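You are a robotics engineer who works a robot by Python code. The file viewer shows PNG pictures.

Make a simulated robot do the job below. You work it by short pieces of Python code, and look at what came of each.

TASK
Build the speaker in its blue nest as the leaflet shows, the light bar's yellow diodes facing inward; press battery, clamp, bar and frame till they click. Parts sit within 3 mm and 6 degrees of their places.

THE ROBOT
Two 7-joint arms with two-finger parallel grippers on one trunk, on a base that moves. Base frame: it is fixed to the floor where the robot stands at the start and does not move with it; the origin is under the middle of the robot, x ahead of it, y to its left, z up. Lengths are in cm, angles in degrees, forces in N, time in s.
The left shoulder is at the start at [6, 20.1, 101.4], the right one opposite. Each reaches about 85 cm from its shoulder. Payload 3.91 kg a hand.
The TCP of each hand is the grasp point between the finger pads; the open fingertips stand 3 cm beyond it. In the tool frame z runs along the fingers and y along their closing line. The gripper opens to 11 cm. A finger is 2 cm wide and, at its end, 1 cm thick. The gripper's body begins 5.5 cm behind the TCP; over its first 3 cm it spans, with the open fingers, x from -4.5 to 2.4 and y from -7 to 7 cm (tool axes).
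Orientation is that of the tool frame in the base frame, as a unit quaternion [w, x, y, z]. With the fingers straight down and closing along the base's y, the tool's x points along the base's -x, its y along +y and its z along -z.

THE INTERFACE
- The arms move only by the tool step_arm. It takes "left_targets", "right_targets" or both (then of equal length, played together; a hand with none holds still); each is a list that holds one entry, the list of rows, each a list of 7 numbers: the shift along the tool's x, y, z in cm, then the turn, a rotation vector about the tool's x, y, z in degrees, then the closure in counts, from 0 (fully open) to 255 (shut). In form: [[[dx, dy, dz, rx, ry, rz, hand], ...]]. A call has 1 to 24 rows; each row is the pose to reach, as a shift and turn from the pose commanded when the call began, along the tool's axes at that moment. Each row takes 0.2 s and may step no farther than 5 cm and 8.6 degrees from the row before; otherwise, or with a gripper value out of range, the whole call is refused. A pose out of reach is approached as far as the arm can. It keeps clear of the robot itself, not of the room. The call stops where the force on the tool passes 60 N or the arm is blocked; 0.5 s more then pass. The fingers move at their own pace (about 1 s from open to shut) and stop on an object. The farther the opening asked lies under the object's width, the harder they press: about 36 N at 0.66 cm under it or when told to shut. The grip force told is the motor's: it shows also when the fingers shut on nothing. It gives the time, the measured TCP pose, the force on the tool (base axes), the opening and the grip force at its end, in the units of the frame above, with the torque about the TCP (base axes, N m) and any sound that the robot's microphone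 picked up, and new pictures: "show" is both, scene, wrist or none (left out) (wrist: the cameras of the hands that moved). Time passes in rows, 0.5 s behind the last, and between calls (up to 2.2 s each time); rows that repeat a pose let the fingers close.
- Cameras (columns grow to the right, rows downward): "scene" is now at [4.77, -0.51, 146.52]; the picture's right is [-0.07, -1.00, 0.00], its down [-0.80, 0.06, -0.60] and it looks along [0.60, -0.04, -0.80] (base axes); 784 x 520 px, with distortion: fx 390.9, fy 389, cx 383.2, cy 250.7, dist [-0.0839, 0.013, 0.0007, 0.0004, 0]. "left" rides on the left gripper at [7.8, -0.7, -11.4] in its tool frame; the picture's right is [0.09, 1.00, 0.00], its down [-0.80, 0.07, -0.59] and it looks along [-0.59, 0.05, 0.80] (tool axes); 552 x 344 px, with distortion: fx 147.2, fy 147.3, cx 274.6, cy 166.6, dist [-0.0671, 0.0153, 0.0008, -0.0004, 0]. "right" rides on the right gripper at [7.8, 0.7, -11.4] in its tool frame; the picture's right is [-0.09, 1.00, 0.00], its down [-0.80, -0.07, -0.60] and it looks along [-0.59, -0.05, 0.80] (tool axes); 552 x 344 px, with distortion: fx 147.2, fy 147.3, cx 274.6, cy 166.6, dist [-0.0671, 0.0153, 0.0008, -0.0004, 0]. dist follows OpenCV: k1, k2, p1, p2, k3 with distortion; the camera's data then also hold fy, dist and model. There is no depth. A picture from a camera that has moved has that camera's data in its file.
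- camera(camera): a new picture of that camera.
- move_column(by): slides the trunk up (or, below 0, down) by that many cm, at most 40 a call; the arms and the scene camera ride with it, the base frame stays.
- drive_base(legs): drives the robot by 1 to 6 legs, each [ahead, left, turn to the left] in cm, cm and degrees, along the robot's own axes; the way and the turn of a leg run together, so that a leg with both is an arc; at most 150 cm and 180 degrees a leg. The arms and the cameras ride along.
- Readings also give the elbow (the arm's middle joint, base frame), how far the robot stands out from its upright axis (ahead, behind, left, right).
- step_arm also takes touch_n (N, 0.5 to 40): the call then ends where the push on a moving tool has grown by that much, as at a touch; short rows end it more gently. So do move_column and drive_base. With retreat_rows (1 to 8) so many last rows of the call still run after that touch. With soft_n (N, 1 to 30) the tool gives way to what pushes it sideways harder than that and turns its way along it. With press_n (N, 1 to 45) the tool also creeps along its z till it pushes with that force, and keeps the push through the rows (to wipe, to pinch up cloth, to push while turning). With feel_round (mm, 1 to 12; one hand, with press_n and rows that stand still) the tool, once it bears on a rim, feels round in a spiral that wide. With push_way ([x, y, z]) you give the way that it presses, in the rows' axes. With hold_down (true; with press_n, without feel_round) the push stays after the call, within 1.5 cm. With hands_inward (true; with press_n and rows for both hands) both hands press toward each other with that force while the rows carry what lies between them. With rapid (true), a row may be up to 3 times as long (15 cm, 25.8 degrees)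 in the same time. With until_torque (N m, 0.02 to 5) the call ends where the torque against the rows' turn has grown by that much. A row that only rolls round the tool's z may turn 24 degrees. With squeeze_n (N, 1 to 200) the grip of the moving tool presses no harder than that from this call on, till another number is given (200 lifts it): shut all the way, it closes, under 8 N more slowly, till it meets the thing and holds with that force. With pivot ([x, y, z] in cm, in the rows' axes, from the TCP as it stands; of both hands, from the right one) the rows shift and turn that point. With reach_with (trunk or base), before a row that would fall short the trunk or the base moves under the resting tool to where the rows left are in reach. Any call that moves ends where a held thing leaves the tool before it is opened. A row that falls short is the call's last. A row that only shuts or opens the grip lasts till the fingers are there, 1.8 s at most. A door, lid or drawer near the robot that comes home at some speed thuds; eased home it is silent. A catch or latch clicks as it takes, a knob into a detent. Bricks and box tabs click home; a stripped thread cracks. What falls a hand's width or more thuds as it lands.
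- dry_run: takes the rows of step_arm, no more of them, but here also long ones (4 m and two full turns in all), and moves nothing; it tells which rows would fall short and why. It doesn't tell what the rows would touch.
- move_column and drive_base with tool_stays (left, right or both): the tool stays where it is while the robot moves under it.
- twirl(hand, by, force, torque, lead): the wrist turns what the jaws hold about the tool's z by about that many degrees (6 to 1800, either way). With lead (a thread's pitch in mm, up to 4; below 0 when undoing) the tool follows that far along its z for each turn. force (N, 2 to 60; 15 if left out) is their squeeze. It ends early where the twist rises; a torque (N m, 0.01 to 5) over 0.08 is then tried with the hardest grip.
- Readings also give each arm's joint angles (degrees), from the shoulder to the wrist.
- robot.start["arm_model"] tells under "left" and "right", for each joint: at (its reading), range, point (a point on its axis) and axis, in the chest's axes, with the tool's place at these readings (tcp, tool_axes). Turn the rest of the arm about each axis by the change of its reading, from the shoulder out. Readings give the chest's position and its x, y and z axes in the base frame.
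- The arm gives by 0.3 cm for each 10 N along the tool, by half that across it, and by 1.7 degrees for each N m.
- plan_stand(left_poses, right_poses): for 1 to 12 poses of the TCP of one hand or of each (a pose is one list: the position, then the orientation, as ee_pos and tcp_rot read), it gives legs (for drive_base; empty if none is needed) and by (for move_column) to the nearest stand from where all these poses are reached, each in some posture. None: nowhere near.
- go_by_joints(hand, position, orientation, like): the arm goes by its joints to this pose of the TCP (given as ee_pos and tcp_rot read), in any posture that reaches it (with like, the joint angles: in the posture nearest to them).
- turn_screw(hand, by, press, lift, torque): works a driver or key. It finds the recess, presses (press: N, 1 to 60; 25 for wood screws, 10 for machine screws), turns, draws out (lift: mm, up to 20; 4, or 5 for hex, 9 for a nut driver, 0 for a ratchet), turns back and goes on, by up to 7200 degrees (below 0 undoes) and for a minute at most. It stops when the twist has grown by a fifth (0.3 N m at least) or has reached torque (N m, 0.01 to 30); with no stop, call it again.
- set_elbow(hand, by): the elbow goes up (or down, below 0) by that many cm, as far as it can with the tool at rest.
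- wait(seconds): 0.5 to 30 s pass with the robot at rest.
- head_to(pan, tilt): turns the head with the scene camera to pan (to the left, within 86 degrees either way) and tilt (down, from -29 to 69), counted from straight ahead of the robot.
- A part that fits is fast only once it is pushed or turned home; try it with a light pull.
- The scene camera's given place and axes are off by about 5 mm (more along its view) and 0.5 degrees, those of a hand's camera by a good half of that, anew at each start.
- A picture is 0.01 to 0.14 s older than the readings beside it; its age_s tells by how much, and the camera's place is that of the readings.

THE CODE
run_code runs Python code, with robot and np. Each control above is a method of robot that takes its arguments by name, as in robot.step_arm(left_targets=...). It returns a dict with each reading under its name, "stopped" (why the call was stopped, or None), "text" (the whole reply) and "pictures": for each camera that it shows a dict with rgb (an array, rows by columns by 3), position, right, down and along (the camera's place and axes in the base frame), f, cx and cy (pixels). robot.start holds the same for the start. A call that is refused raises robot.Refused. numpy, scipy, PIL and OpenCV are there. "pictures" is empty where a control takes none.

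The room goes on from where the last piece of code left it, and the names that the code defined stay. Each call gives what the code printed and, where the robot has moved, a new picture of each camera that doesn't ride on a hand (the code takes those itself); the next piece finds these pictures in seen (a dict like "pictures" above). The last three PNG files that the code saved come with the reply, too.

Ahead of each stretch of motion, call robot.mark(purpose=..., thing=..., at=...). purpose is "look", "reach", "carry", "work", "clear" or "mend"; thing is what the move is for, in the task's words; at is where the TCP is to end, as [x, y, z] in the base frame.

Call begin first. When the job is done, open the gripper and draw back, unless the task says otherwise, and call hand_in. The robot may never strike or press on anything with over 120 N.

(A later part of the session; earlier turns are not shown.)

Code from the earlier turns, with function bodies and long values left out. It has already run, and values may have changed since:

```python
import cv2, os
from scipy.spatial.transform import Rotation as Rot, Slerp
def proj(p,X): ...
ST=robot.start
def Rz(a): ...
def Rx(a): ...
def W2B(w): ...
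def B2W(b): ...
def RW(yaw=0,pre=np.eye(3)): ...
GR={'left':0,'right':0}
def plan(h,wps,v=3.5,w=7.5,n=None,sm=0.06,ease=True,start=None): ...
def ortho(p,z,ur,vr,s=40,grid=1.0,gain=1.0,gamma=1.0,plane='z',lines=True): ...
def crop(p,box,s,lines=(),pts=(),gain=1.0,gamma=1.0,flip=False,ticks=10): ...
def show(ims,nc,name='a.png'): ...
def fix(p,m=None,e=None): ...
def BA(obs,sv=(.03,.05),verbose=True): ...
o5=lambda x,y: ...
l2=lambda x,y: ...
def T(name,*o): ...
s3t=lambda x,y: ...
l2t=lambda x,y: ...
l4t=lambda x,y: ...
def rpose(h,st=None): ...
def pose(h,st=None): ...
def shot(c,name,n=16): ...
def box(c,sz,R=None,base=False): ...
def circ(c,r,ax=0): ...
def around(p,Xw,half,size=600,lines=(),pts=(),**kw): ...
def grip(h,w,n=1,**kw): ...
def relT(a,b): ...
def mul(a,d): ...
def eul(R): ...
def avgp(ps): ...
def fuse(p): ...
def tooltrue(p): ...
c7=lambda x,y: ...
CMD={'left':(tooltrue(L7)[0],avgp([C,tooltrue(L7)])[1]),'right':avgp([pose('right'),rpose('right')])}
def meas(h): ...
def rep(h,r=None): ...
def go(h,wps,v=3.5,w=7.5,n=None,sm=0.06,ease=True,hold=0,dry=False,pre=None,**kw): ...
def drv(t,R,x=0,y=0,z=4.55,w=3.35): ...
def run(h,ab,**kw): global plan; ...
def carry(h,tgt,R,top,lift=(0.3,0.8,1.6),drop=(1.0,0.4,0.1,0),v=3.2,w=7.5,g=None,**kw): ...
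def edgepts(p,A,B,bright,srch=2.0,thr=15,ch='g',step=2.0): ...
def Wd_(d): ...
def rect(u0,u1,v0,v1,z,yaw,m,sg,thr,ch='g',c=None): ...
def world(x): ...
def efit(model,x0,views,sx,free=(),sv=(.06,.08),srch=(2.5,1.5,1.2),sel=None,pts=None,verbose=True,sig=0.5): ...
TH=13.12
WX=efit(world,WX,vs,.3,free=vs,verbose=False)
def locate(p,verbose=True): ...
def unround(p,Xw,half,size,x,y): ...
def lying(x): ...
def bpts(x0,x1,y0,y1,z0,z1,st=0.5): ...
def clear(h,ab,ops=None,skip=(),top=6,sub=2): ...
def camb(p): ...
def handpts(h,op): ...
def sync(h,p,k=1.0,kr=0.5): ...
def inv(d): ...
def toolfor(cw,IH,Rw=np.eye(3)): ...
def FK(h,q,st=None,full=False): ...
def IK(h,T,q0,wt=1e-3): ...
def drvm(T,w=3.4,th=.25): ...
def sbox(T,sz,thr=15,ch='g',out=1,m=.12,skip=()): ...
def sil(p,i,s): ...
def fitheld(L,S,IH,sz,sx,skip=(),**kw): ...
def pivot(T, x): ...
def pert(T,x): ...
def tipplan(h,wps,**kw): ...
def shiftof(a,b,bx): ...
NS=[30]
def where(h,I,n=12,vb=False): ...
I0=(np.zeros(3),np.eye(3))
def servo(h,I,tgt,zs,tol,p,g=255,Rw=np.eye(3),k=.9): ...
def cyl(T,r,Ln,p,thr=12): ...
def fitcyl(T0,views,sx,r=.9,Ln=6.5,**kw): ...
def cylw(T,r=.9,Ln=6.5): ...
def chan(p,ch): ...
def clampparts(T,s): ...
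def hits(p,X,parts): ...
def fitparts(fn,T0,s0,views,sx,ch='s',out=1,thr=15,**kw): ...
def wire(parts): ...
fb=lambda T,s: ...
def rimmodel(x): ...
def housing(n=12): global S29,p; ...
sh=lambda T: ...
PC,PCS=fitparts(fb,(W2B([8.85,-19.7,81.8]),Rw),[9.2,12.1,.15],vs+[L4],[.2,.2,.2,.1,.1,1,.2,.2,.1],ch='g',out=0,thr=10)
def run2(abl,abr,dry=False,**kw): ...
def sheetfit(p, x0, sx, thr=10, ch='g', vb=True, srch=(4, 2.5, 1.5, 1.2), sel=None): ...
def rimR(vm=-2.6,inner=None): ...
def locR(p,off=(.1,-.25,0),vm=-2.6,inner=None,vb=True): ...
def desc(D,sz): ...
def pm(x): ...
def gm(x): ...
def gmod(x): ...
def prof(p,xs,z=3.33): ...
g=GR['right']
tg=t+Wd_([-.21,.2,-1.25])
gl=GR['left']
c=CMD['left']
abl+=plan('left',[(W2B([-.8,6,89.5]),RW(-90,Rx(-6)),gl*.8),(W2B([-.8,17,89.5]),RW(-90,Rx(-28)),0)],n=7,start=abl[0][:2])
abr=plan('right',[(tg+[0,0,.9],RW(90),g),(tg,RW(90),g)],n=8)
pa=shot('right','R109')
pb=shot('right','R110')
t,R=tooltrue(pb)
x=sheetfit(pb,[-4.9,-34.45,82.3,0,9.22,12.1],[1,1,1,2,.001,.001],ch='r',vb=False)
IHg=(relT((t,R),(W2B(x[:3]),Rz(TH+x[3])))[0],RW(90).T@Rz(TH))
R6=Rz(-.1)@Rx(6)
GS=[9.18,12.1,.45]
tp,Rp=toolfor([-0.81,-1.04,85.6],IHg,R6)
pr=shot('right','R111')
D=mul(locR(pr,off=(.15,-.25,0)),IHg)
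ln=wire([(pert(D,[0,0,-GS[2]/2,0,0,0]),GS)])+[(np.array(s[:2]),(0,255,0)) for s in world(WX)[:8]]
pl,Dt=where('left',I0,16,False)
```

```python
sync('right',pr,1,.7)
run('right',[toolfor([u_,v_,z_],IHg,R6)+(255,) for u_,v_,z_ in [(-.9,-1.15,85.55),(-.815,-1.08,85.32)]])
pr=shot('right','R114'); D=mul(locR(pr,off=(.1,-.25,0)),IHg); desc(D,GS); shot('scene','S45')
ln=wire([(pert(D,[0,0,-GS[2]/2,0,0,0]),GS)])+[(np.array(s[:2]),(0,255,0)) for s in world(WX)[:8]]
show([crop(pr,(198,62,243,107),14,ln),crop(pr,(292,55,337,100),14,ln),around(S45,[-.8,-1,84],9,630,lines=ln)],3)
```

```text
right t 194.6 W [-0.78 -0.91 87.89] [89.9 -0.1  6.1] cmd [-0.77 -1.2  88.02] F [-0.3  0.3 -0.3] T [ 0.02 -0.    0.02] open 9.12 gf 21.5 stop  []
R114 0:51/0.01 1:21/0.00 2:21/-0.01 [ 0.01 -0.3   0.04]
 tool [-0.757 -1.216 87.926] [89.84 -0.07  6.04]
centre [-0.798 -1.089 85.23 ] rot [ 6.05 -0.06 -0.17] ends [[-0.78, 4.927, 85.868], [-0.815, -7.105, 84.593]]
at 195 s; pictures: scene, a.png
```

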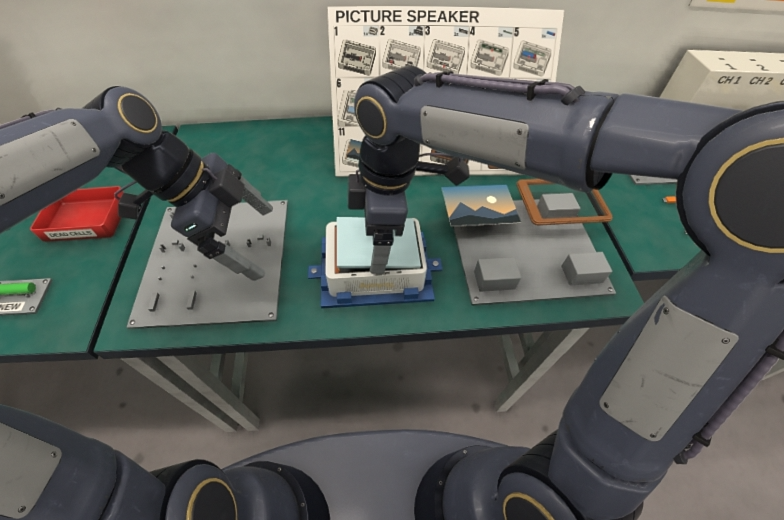

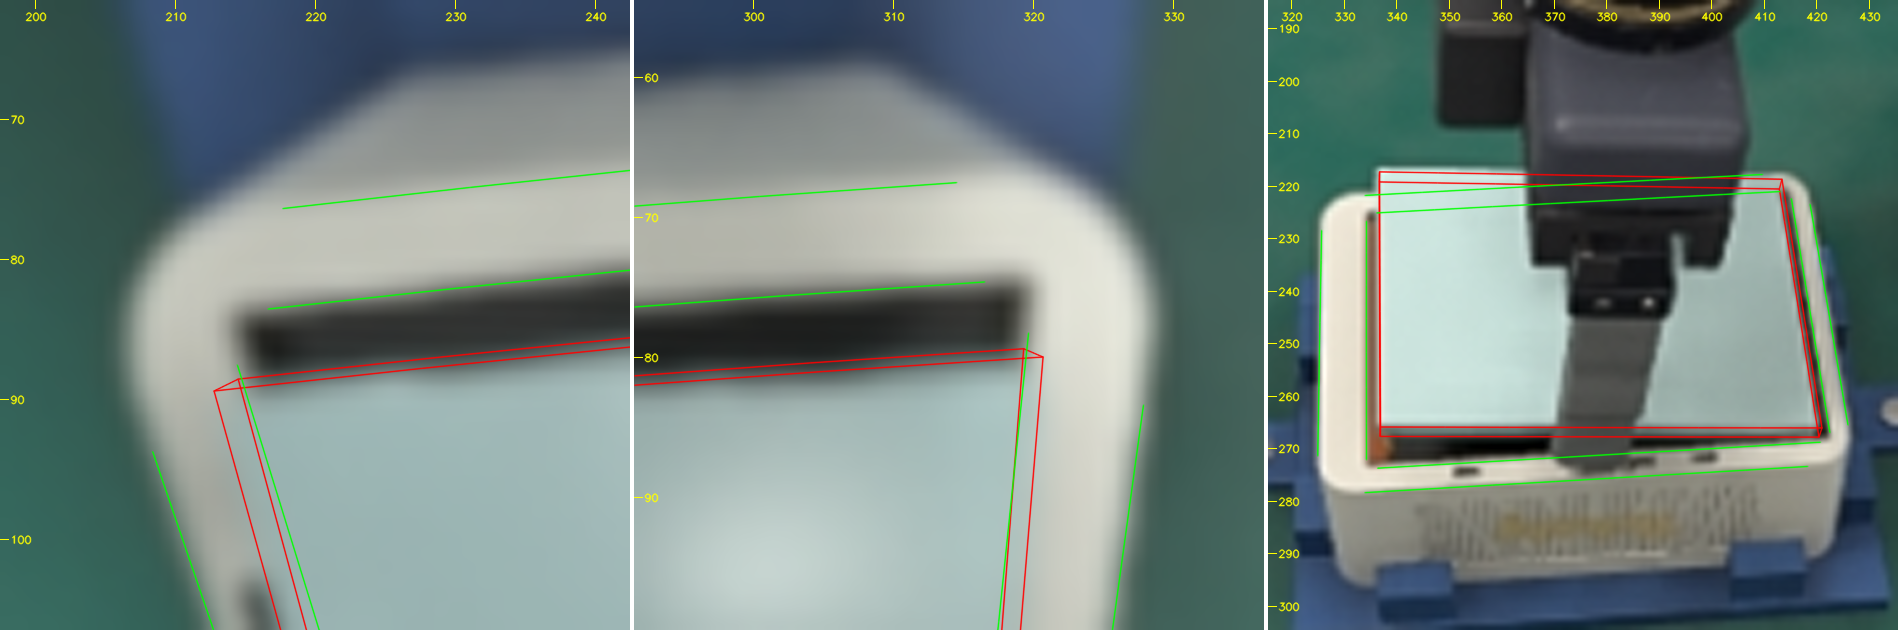

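```python
sync('right',pr,1,.5)
ab=[toolfor([-0.80,v_,z_],IHg,R6)+(255,) for v_,z_ in [(-1.13,84.98),(-1.25,84.78),(-1.36,84.68)]]
robot.mark(purpose='carry',thing='light guide',at=ab[-1][0].round(2).tolist())
r=run('right',ab,touch_n=3)
pr=shot('right','R115'); D=mul(locR(pr),IHg); desc(D,GS)
pl,Dt=where('left',I0,16,False); shot('scene','S45')
show([around(pr,[-.8,-3,84],8,640),around(S45,[-.8,-1,84],9,640),around(pl,[-.8,1,84],9,640)],3)
```

```text
right t 195.5 W [-0.86 -1.19 87.37] [89.9 -0.1  6.1] cmd [-0.76 -1.48 87.38] F [-0.3  0.5 -0.7] T [-0.04  0.02  0.02] open 9.12 gf 21.1 stop  []
R115 0:52/0.02 1:21/-0.01 2:21/-0.01 [ 0.05 -0.19  0.07]
 tool [-0.8   -1.393 87.432] [89.84 -0.09  6.08]
centre [-0.84  -1.264 84.737] rot [ 6.08 -0.08 -0.16] ends [[-0.824, 4.752, 85.378], [-0.857, -7.28, 84.096]]
L114 part at [-0.776 17.041 89.421] [111.55 111.63 -27.72]
at 196 s; pictures: scene, a.png
```

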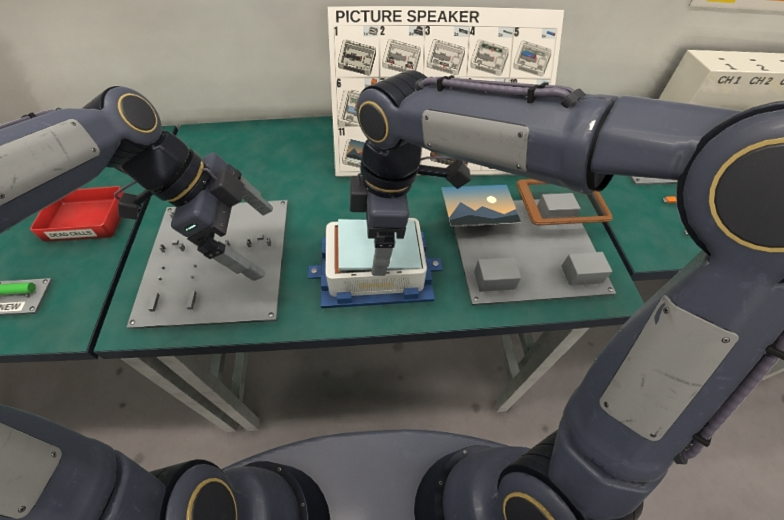

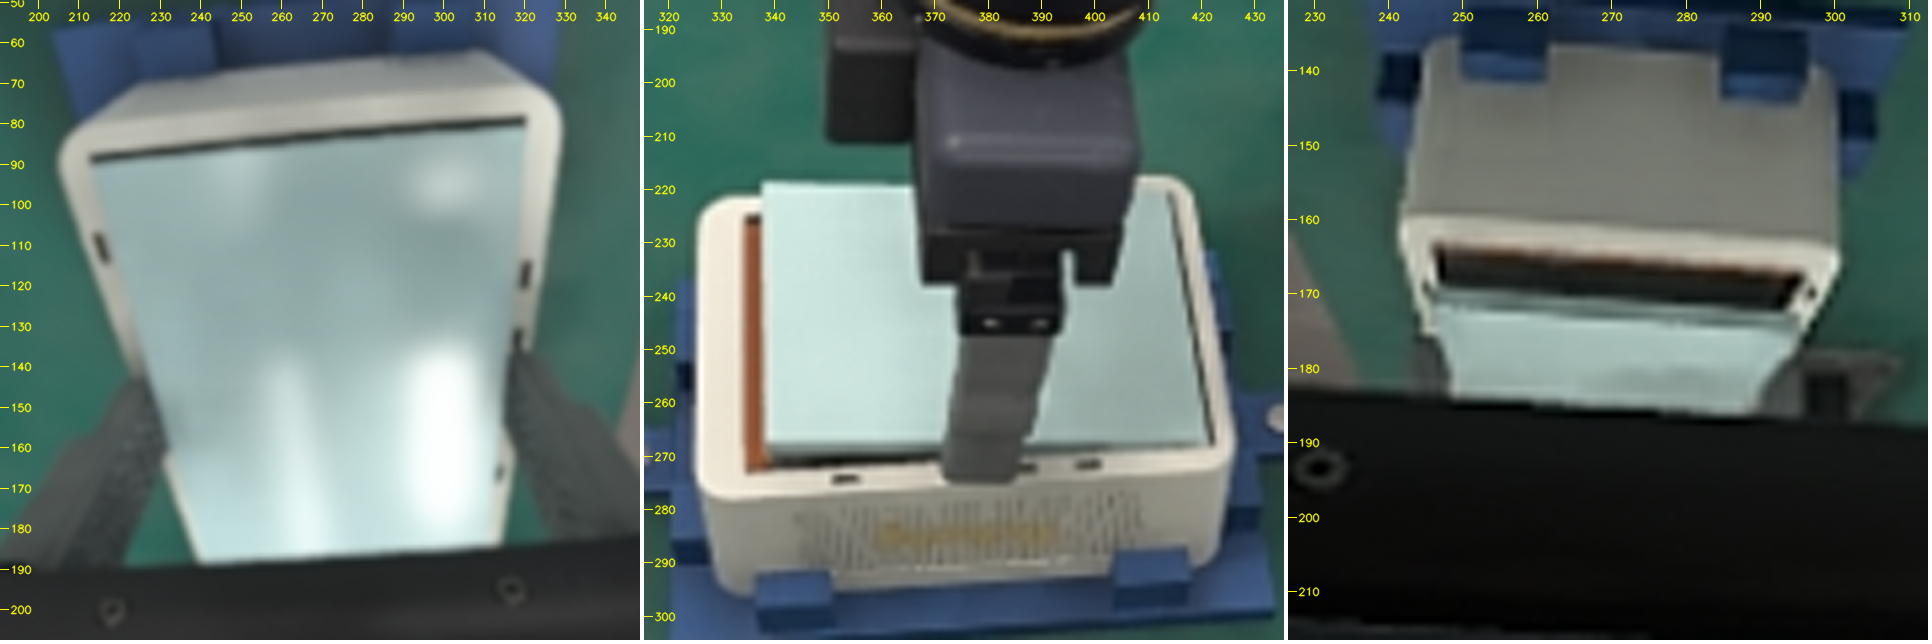

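```python
sync('right',pr,1,.5)
r=run('right',[toolfor([-0.82,-1.42,84.68],IHg,R6)+(255,)],touch_n=3)
pr=shot('right','R116'); D=mul(locR(pr),IHg); desc(D,GS); shot('scene','S45')
show([around(pr,[-.8,-3,84],8,900),around(S45,[-.8,-1,84],9,900)],2)
```

```text
right t 196.0 W [-0.76 -1.35 87.4 ] [90.3 -0.   6.2] cmd [-0.78 -1.54 87.38] F [-0.2 -0.1 -1. ] T [-0.   -0.02 -0.03] open 9.12 gf 21.5 stop  []
R116 0:30/-0.02 1:21/0.01 2:21/-0.01 [-0.01 -0.17  0.07]
 tool [-0.754 -1.522 87.463] [90.12 -0.01  6.14]
centre [-0.797 -1.391 84.768] rot [ 6.14 -0.02  0.12] ends [[-0.81, 4.624, 85.415], [-0.784, -7.407, 84.121]]
at 196 s; pictures: scene, a.png
```

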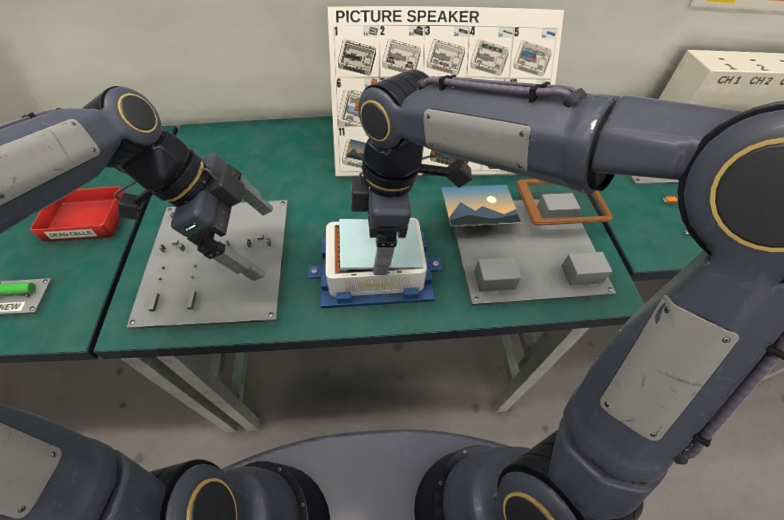

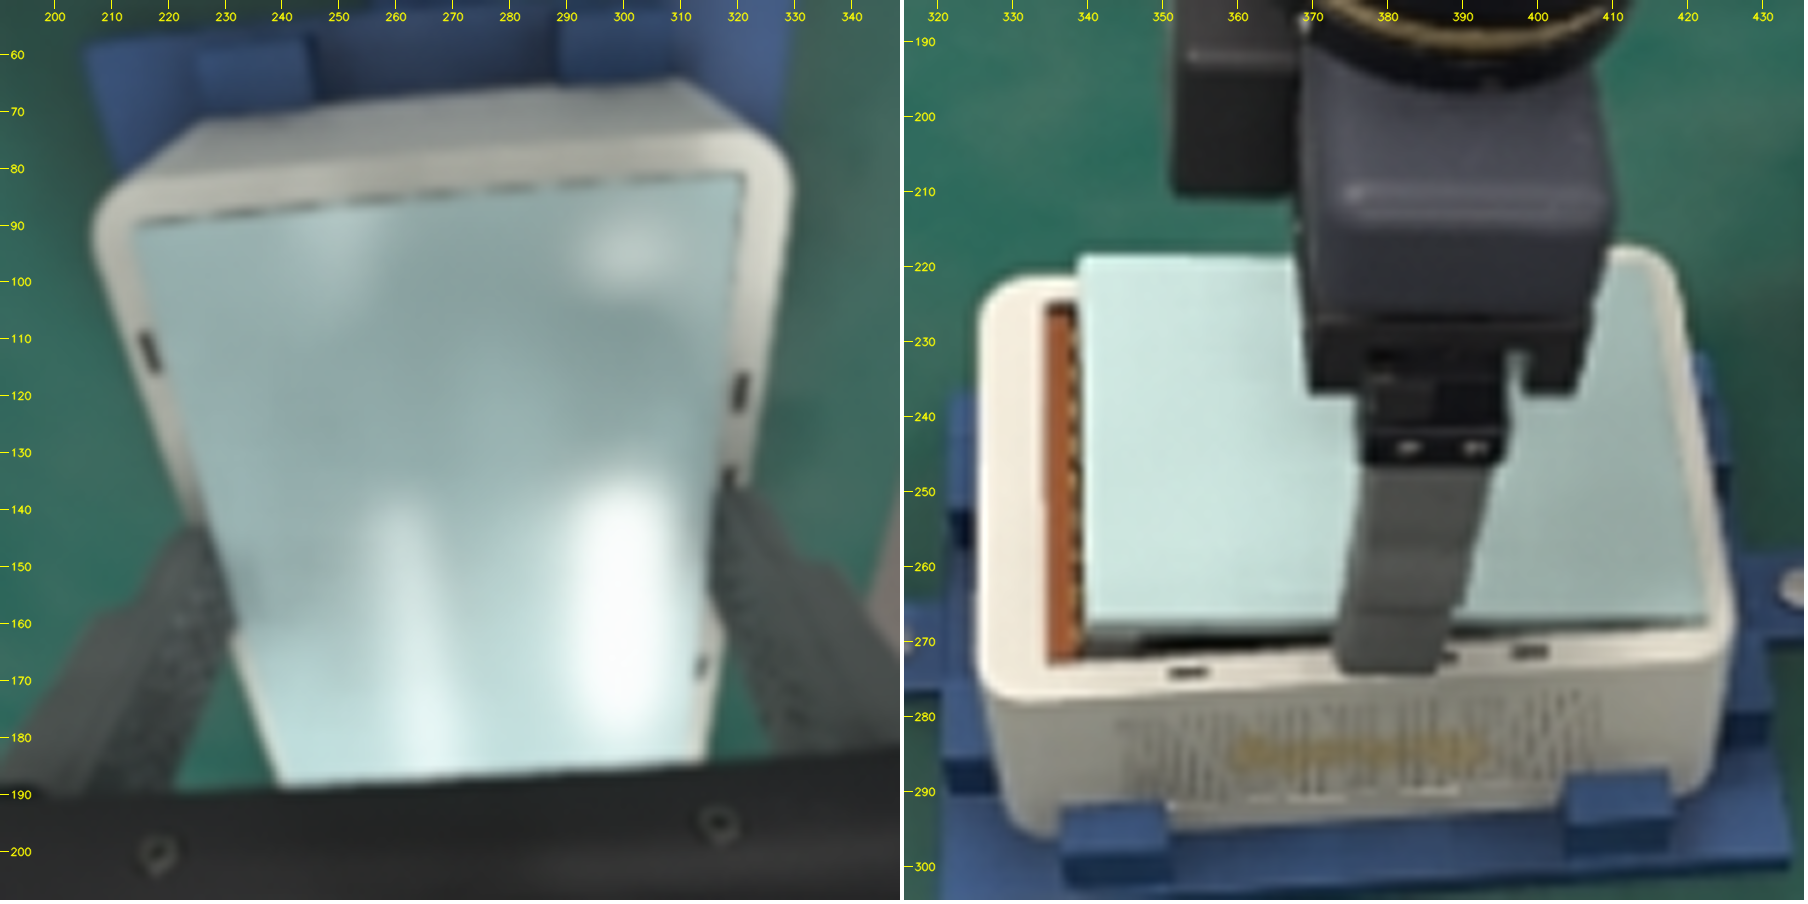

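```python
robot.mark(purpose='clear',thing='light guide',at=CMD['right'][0].round(2).tolist())
grip('right',9.95)
pr=shot('right','R117'); locR(pr,inner=-2.6)
pl,Dt=where('left',I0,16,False); shot('scene','S46')
show([around(pr,[-.8,-3,84],8,900),around(S46,[-.8,-1,84],9,900)],2)
show([around(pl,[-.8,1,84],9,900),around(S46,[8.7,-19.6,82],9,900,lines=wire([(PC,[9.18,12.1,.1])]))],2,'b.png')
```

```text
right t 197.0 W [-0.74 -1.34 87.29] [90.3  0.   6.2] cmd [-0.78 -1.54 87.38] F [-0.3  0.5 -1.2] T [-0.    0.03  0.02] open 9.93 gf 0.0 stop  []
R117 0:52/0.00 1:21/-0.15 2:21/-0.07 3:25/-0.15 4:25/-0.11 [-0.04 -0.15  0.08]
 tool [-0.754 -1.492 87.368] [90.09  0.08  6.13]
L115 part at [-0.768 17.059 89.437] [111.52 111.61 -27.82]
at 197 s; pictures: scene, a.png, b.png
```

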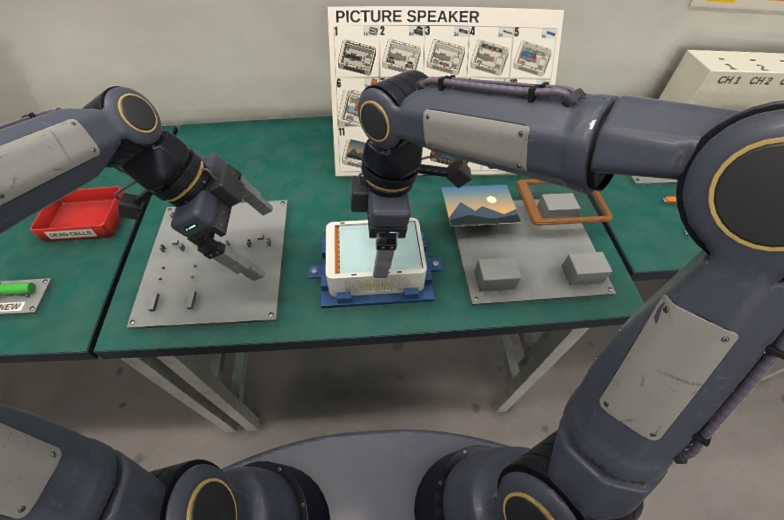

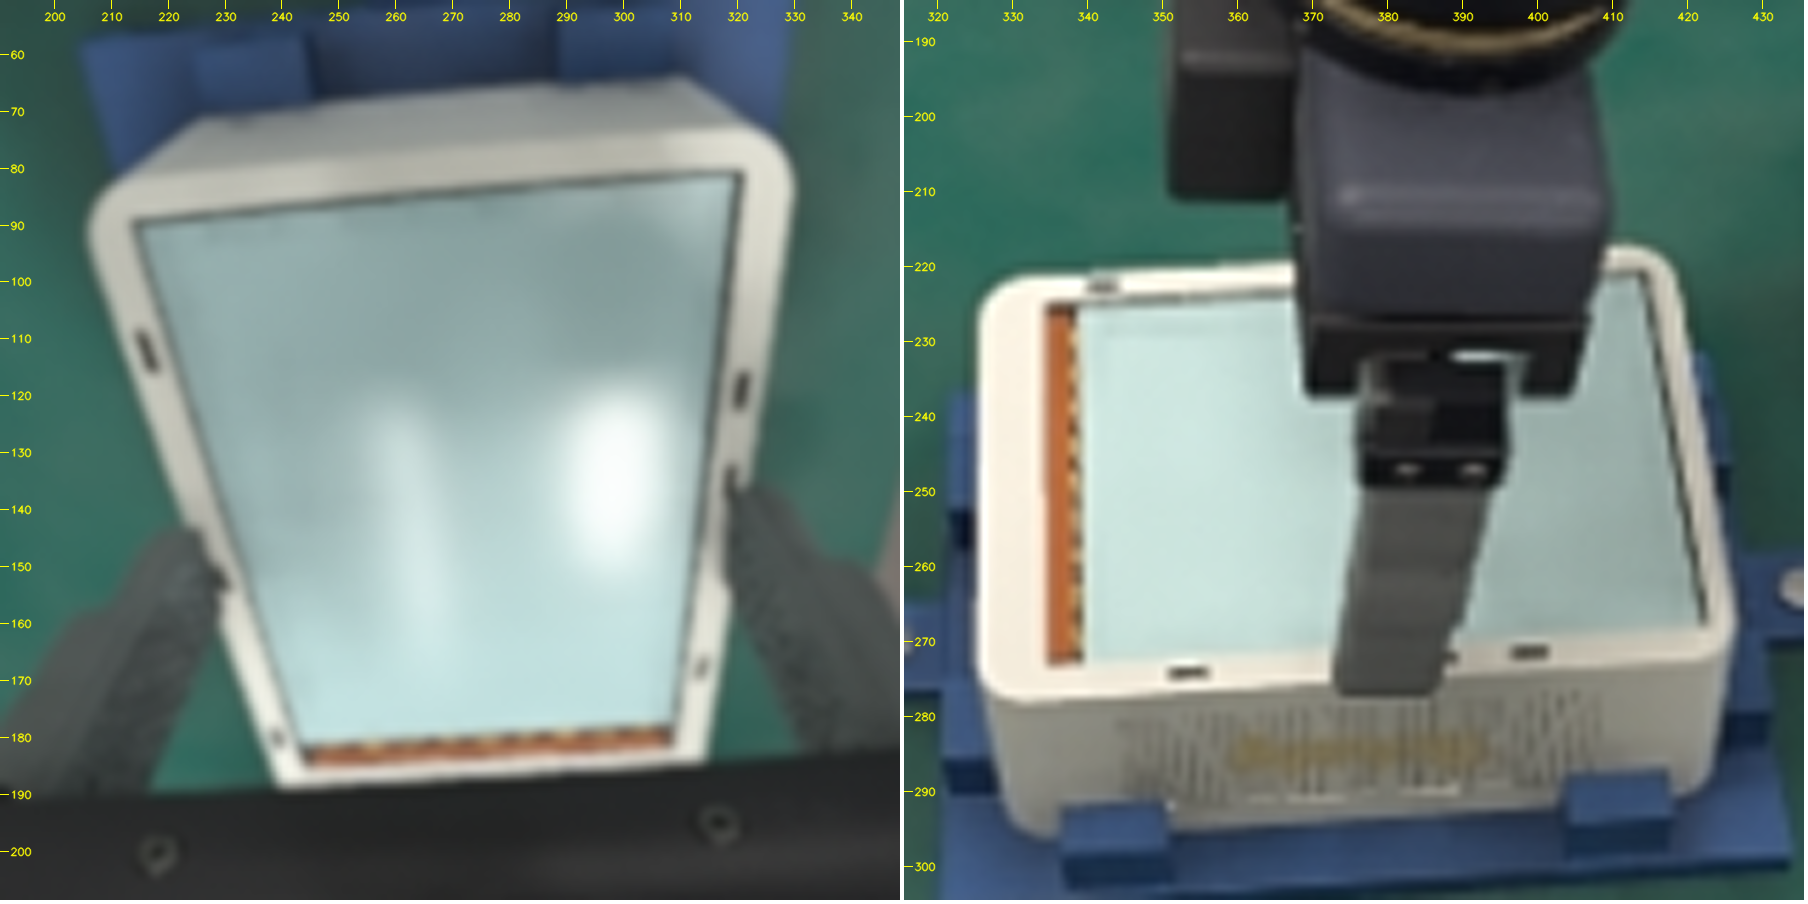

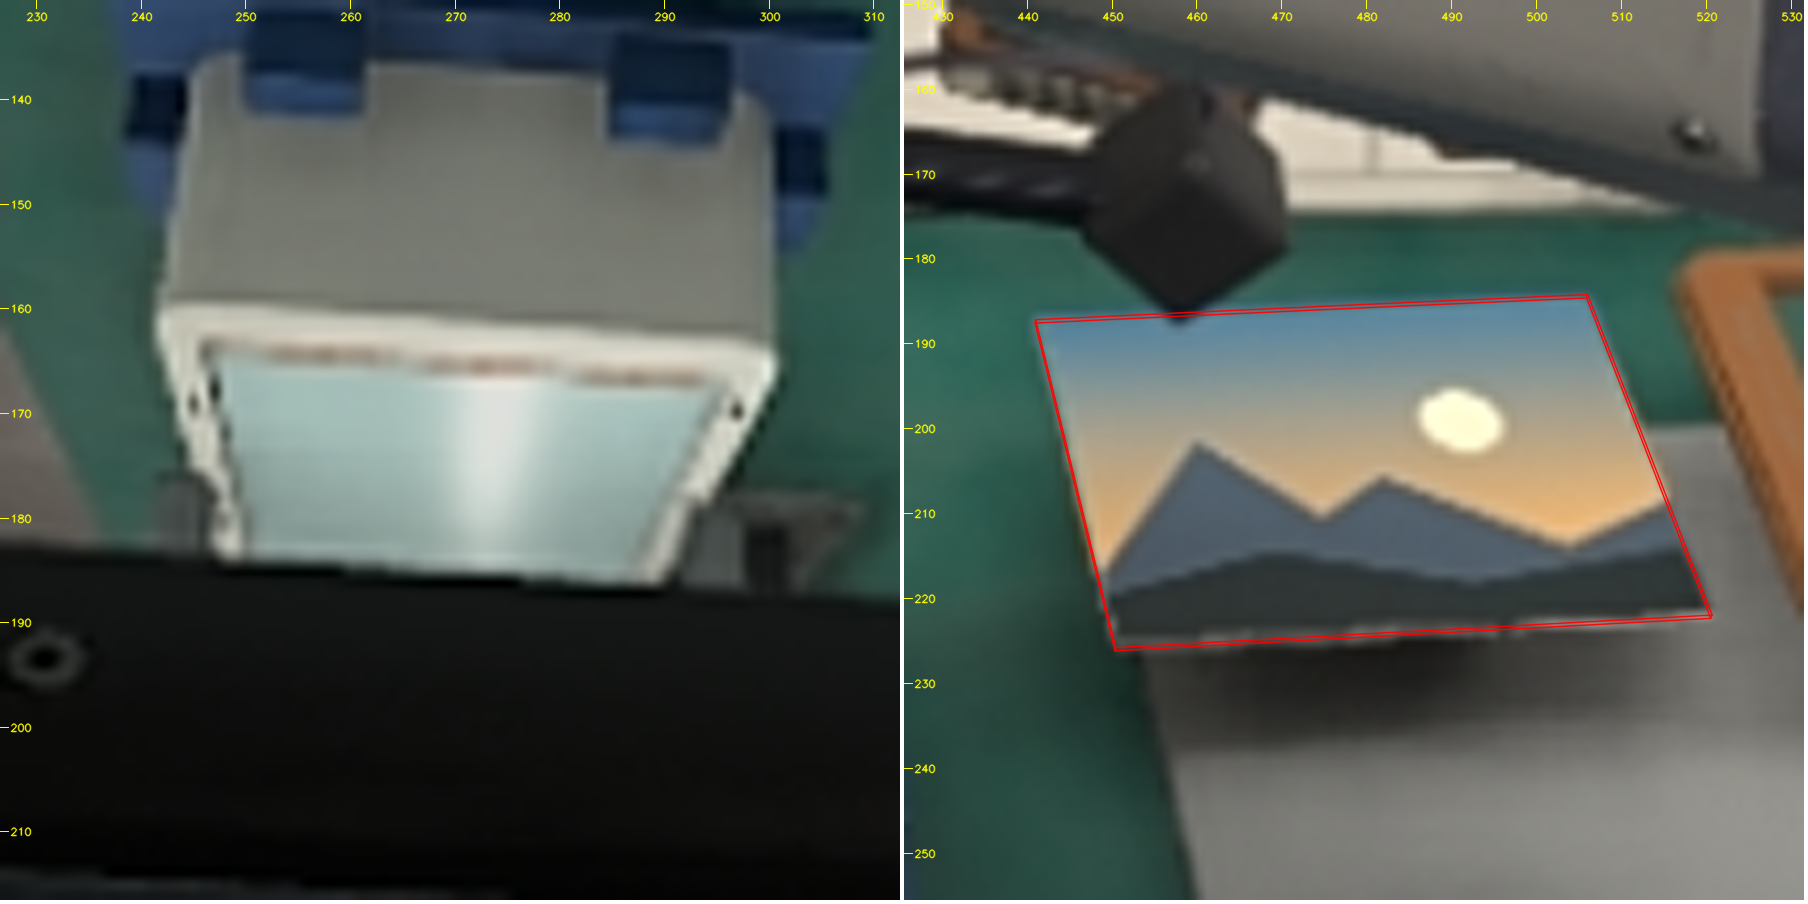

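```python
def gapw(p,v,u0,z=83.98):
    us=u0+np.arange(-.5,.501,.02); I=0
    for dv in np.linspace(-.6,.6,13):
        uv=proj(p,W2B(np.c_[us,np.full(len(us),v+dv),np.full(len(us),z)])).astype(np.float32)
        I=I+cv2.remap((p['rgb'][...,1].astype(np.float32)/255)**2.2,uv[None,:,0],uv[None,:,1],cv2.INTER_LINEAR)[0]/13
    b=np.linspace(I[:4].mean(),I[-4:].mean(),len(I)); return round(float(((b-I)/b).sum()*.02),3)
for v in (-6.3,-3.2,1,2.8): print(v,gapw(pr,v,3.7),gapw(pr,v,-5.3),gapw(S46,v,3.7) if v>0 else '')
show([ortho(pr,83.98,(-7,5.5),(-8.5,7.5),55),ortho(S46,83.98,(-7,5.5),(-8.5,7.5),55)],2)
sync('right',pr,1,.5); g=GR['right']; c=CMD['right']; tg=W2B([8.72,-19.55,85.9])
abr=[(c[0]+[0,0,.7],c[1],g)]; abr+=plan('right',[(W2B([.5,-4,89.0]),RW(90,Rx(5)),g),(W2B([7.6,-17.5,88.0]),RW(90),g),(tg+[0,0,.35],RW(90.1),g)],n=9,start=abr[0][:2])+[(tg,RW(90.1),g)]
clear('right',abr); run('right',abr,dry=True); print(B2W(PC[0]),Rot.from_matrix(Rz(TH).T@PC[1]).as_rotvec(degrees=True))
```

```text
-6.3 0.13 0.223 
-3.2 0.145 0.182 
1 0.127 0.175 0.252
2.8 0.146 0.08 0.251
clear 11 [(0.3, 10, 'f+', 'sheets'), (0.3, 10, 'f-', 'sheets'), (0.54, 0, 'f-', 'rimB'), (0.55, 0, 'f+', 'rimF'), (1.6, 4, 'f+', 'rimR'), (1.64, 0, 'f-', 'ledB')]
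every row is in reach
[  8.686 -19.561  81.921] [ 0.076 -0.097  0.223]
at 197 s; pictures: scene, a.png
```

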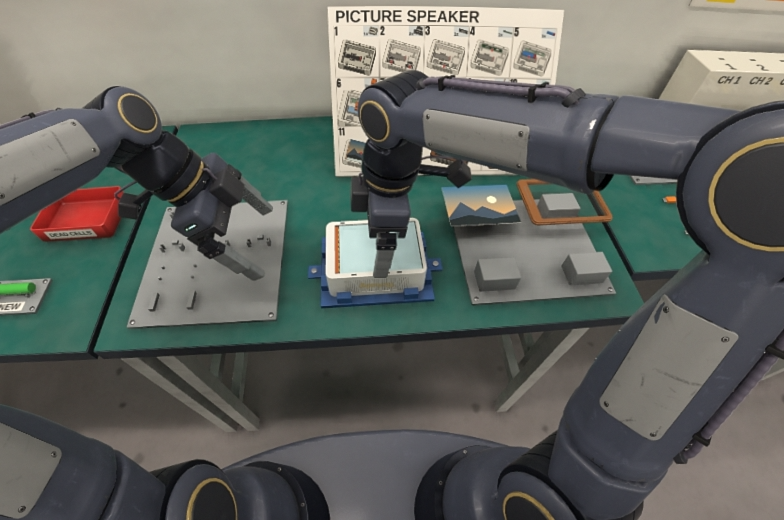

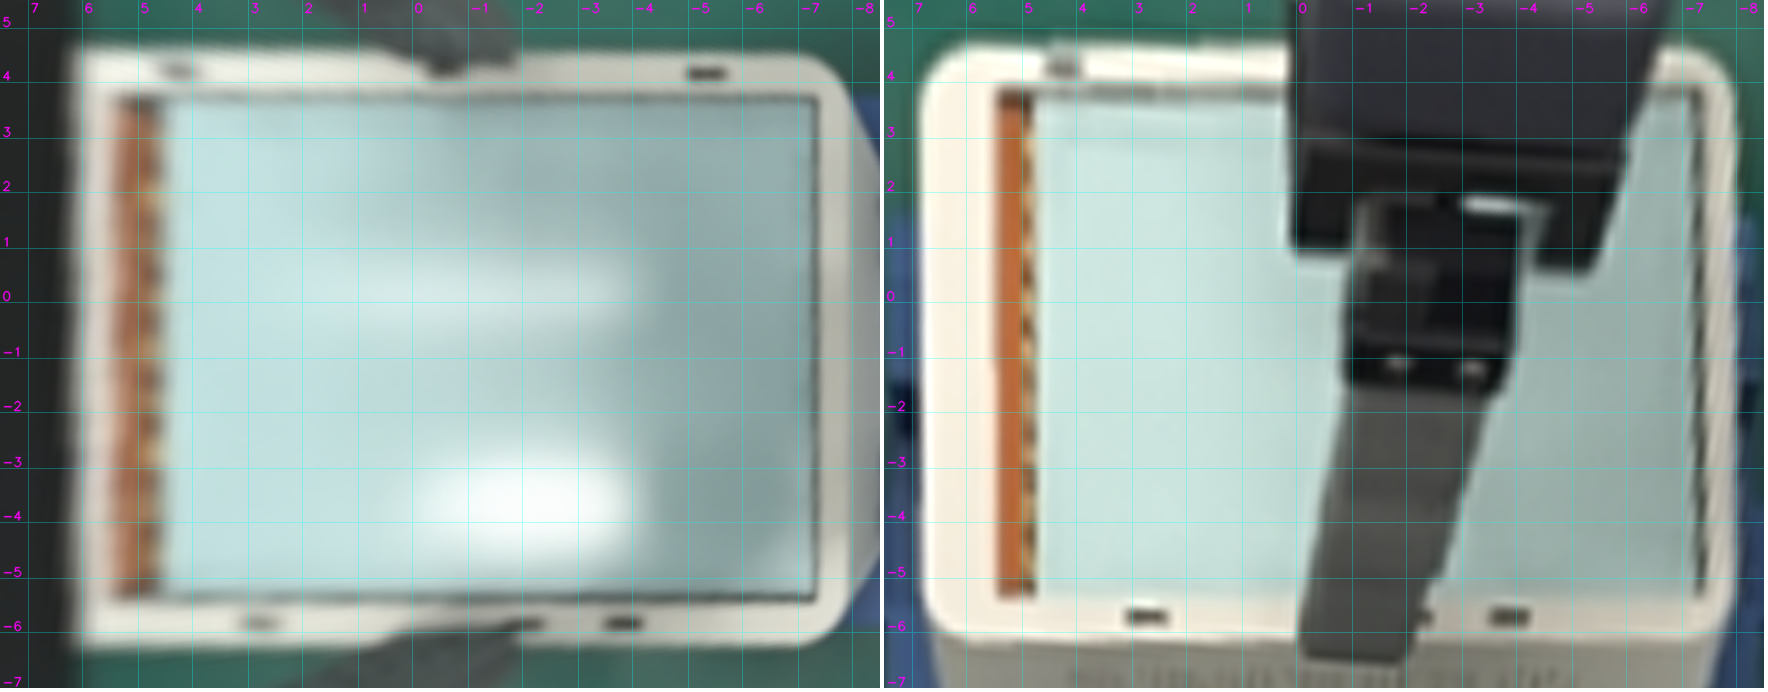

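```python
robot.mark(purpose='reach',thing='picture',at=W2B([8.72,-19.55,84.65]).round(2).tolist())
run('right',abr)
pr=shot('right','R118'); fuse(pr); t,R=tooltrue(pr); print(B2W(t),eul(R)); shot('scene','S47')
def picmod(x):
    u0,u1,v0,v1=x[0]-x[4]/2,x[0]+x[4]/2,x[1]-x[5]/2,x[1]+x[5]/2; c=np.array([x[0],x[1],0]); f=lambda u,v: W2B(Rz(x[3])@(np.array([u,v,x[2]])-c)+c)
    return [(f(u1,v0+.3),f(u1,x[1]-1.5),Wd_([-1,0,0]),10,'b'),(f(u0,v0+.3),f(u0,x[1]-1.5),Wd_([-1,0,0]),8,'r'),(f(u0+3.6,v0),f(u1-.3,v0),Wd_([0,1,0]),8,'g'),(f(u0+.3,v0),f(u0+1.5,v0),Wd_([0,-1,0]),8,'r'),(f(u0+3,v1),f(u1-.3,v1),Wd_([0,-1,0]),8,'b')]
x=efit(picmod,[8.5,-19.3,81.95,.2,9.2,12.1],[pr],[1,1,1,2,.001,.001],srch=(4,2.5,1.5,1.2)); print(x[:3]-B2W(t))
show([around(pr,[8.6,-20.3,82],7.5,900,lines=box(x[:3],[9.2,x[5],.001],Rz(x[3]))),around(S47,[-.8,-1,84],9,900)],2)
print([gapw(S47,v,3.7) for v in(-6.5,-3.5,-2,1,2.8)])
```

```text
right t 199.6 W [  8.72 -19.51  86.  ] [90.2 -0.2  0.2] cmd [  8.72 -19.55  85.9 ] F [ 0.1 -0.2  0.1] T [0.03 0.01 0.02] open 9.93 gf 0.0 stop  []
[  8.718 -19.509  86.003] [90.189 -0.234  0.152]
x [  8.641 -19.492  81.913  -0.435   9.2    12.1  ] 
sd [0.014 0.009 0.023 0.16  0.001 0.001]
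R118 0:22/-0.06 1:17/0.17 2:29/0.08 3:7/0.10 4:21/0.09 
[-0.077  0.017 -4.09 ]
[0.189, 0.2, 0.213, 0.233, 0.247]
at 200 s; pictures: scene, a.png
```

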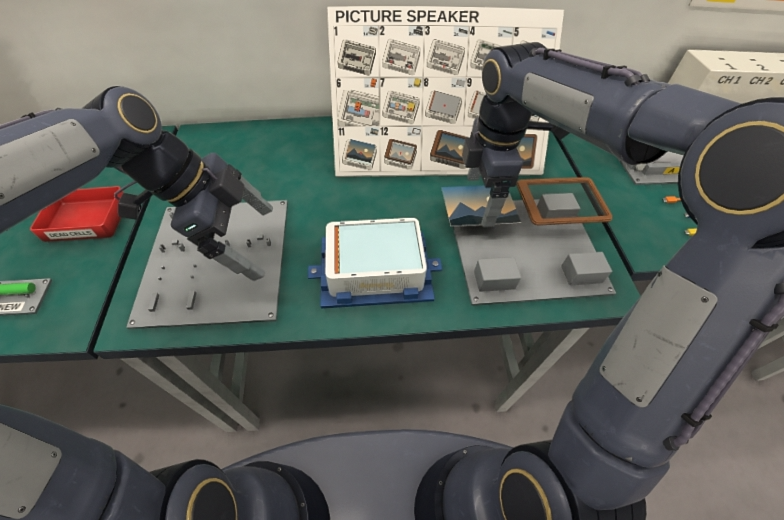

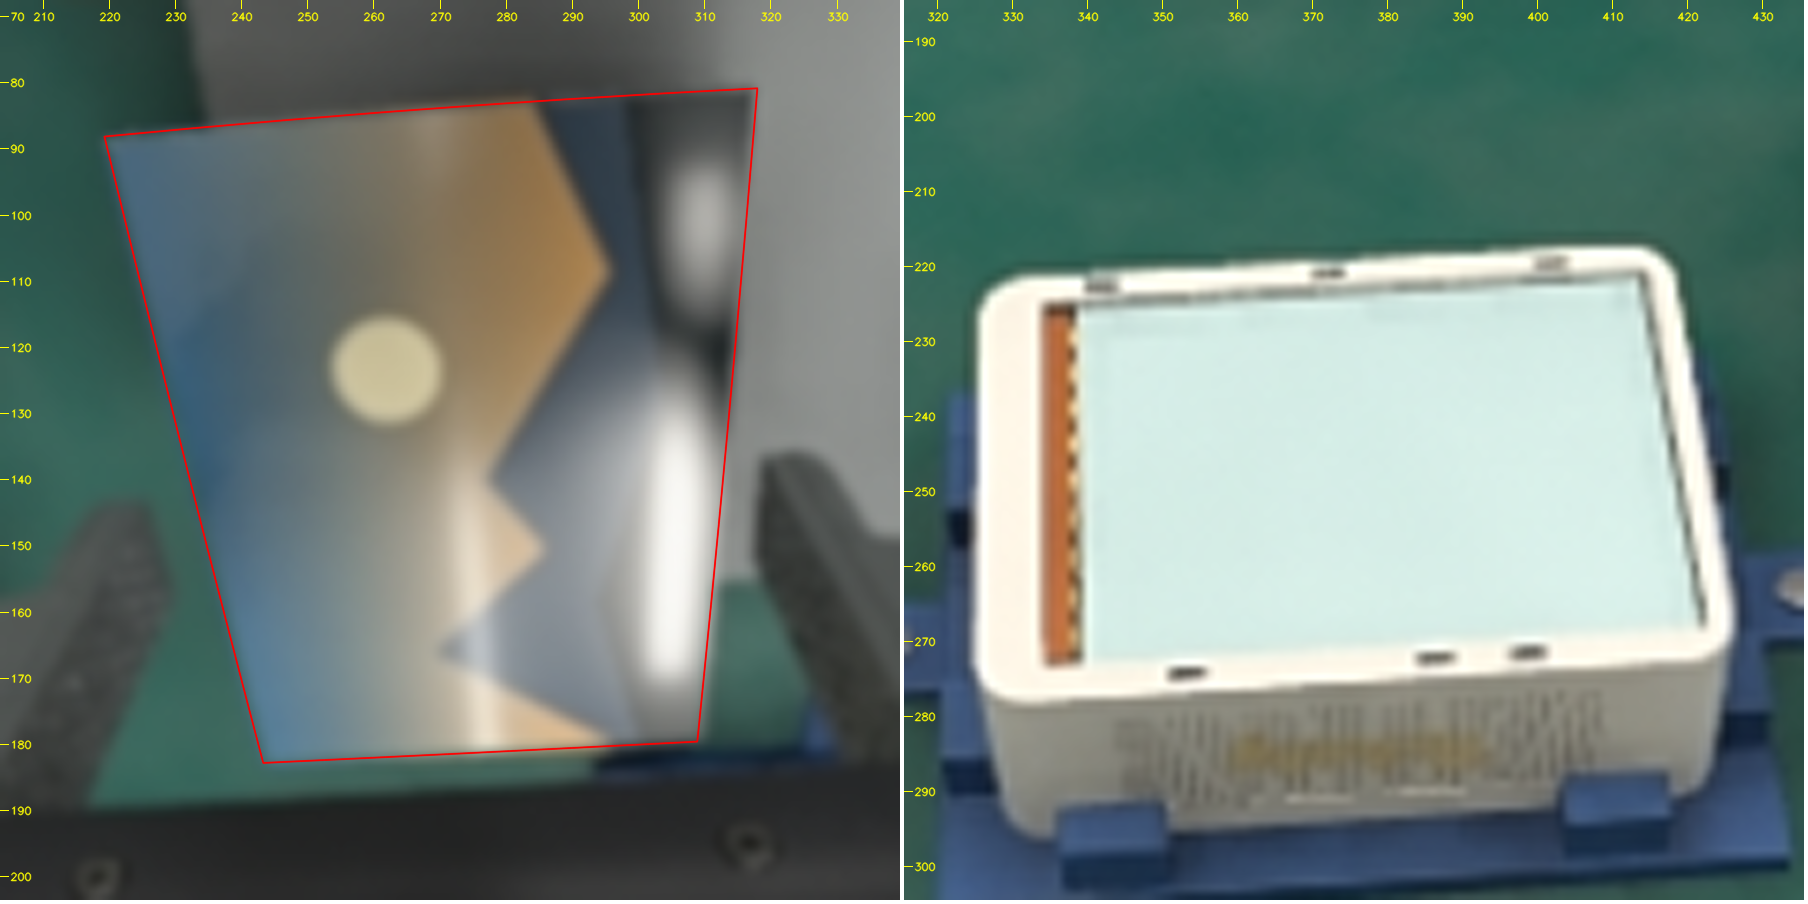

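```python
CMD['right']=(t,Slerp([0,1],Rot.from_matrix([CMD['right'][1],R]))(.5).as_matrix()); tg=t+Wd_([-.04,.02,-1.37])
robot.mark(purpose='reach',thing='picture',at=tg.round(2).tolist())
r=go('right',[(tg,RW(90))],n=3,touch_n=3.5)
pa=shot('right','R119'); fuse(pa); t,R=tooltrue(pa)
x=efit(picmod,[8.6,-19.45,81.95,0,9.2,12.1],[pa],[1,1,1,2,.001,.001],srch=(4,2.5,1.5,1.2)); d=relT((t,R),(W2B(x[:3]),Rz(TH+x[3])))[0]; print(d)
if not r['stopped'] and 2.55<d[2]<2.85 and abs(d[1])<.2:
    grip('right',0,squeeze_n=15)
    pb=shot('right','R120'); fuse(pb); t,R=tooltrue(pb); shot('scene','S47')
    x=efit(picmod,[8.6,-19.45,81.95,0,9.2,12.1],[pb],[1,1,1,2,.001,.001],srch=(4,2.5,1.5,1.2)); d=relT((t,R),(W2B(x[:3]),Rz(TH+x[3])))[0]; print(d,eul(R))
    show([around(pb,[8.6,-20.3,82],7.5,900,lines=box(x[:3],[9.2,x[5],.001],Rz(x[3]))),around(S47,[7,-19.5,82],8,900)],2)
```

```text
right t 200.8 W [  8.66 -19.43  84.55] [90.2 -0.3  0.2] cmd [  8.68 -19.49  84.63] F [0.5 0.2 0.6] T [-0.01  0.02  0.02] open 9.93 gf 0.0 stop  []
x [  8.622 -19.392  81.845  -0.48    9.2    12.1  ] 
sd [0.013 0.008 0.024 0.155 0.001 0.001]
R119 0:22/0.02 1:24/0.01 2:31/0.01 3:7/0.16 
[-0.035  0.046  2.709]
right t 201.8 W [  8.64 -19.4   84.57] [90.2 -0.2  0.2] cmd [  8.68 -19.49  84.63] F [ 0.6 -1.1  2.1] T [-0.01  0.01 -0.01] open 9.13 gf 12.5 stop  []
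x [  8.651 -19.39   81.824  -0.355   9.2    12.1  ] 
sd [0.013 0.008 0.024 0.153 0.001 0.001]
R120 0:23/0.01 1:23/0.05 2:31/0.05 3:7/0.20 
[-0.001 -0.006  2.745] [90.173 -0.19   0.201]
at 202 s; pictures: scene, a.png
```

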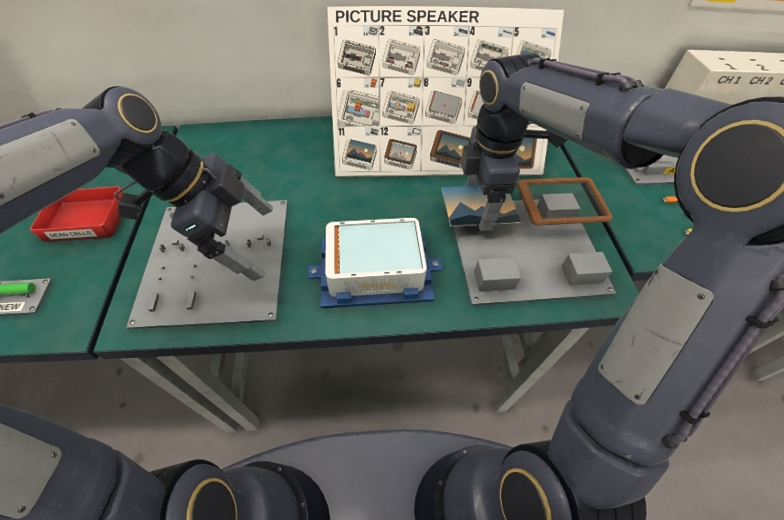

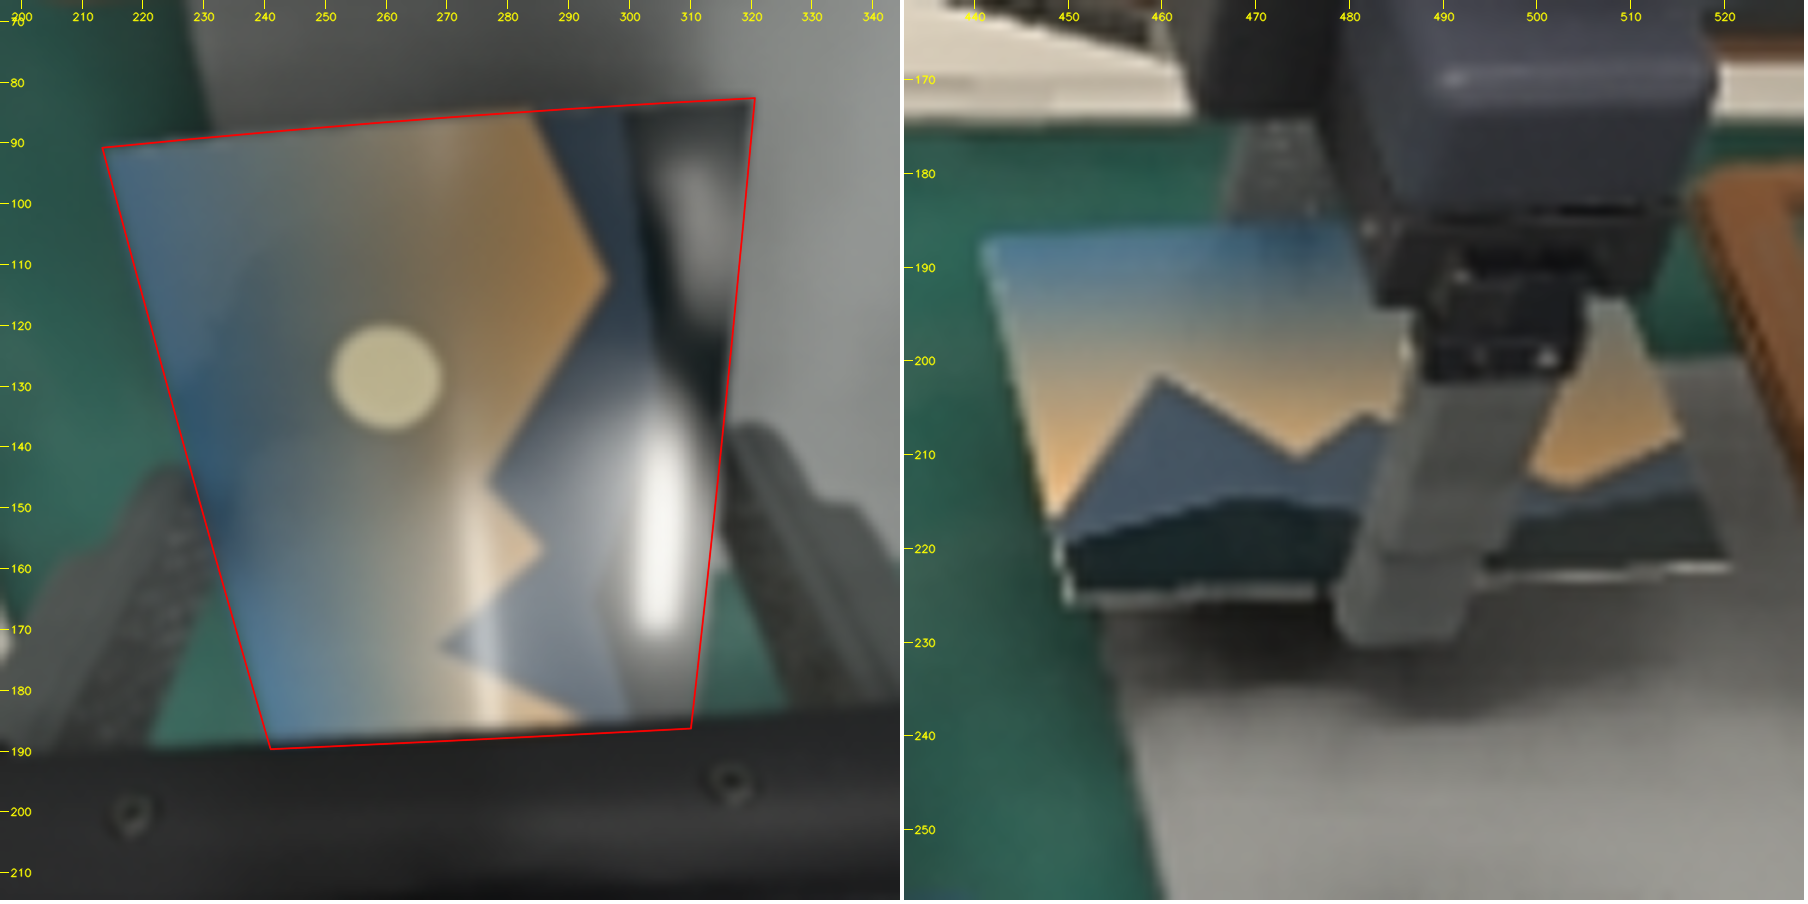

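```python
IHc=(np.array([0.0,.044,2.70]),RW(90).T@Rz(TH)); CS=[9.18,12.1,.14]; R7=Rz(-.1)@Rx(7.5)
CMD['right']=(t+Wd_([.08,-.2,.08]),CMD['right'][1])
tp,Rp=toolfor([-0.81,-1.06,85.45],IHc,R7)
robot.mark(purpose='carry',thing='picture',at=tp.round(2).tolist())
carry('right',B2W(tp),Rp,89.0,lift=(0.3,0.9,1.9),drop=(0.5,0.15,0),v=2.6)
pr=shot('right','R121'); D=mul(locR(pr,off=(.05,-.22,0)),IHc); desc(D,CS); shot('scene','S48')
ln=wire([(pert(D,[0,0,-CS[2]/2,0,0,0]),CS)])+[(np.array(s[:2]),(0,255,0)) for s in world(WX)[:8]]
pl,Dt=where('left',I0,16,False)
show([around(pr,[-.8,-3,84],8,640,lines=ln),around(S48,[-.8,-1,84],9,640,lines=ln),around(pl,[-.8,1,84],9,640,lines=ln)],3)
show([around(pr,[-.8,-3,84],8,900)],1,'b.png')
```

```text
right t 204.8 W [-0.88 -1.22 88.09] [90.  -0.1  7.4] cmd [-0.77 -1.41 88.13] F [-0.1  0.2 -0.3] T [-0.02  0.    0.01] open 9.13 gf 12.0 stop  []
R121 0:50/0.00 1:21/-0.01 2:20/-0.02 [ 0.06 -0.25  0.03]
 tool [-0.813 -1.479 88.117] [89.99 -0.06  7.37]
centre [-0.854 -1.133 85.439] rot [ 7.37 -0.06 -0.02] ends [[-0.853, 4.867, 86.215], [-0.856, -7.133, 84.664]]
L116 part at [-0.765 17.045 89.434] [111.53 111.62 -27.8 ]
at 205 s; pictures: scene, a.png, b.png
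```

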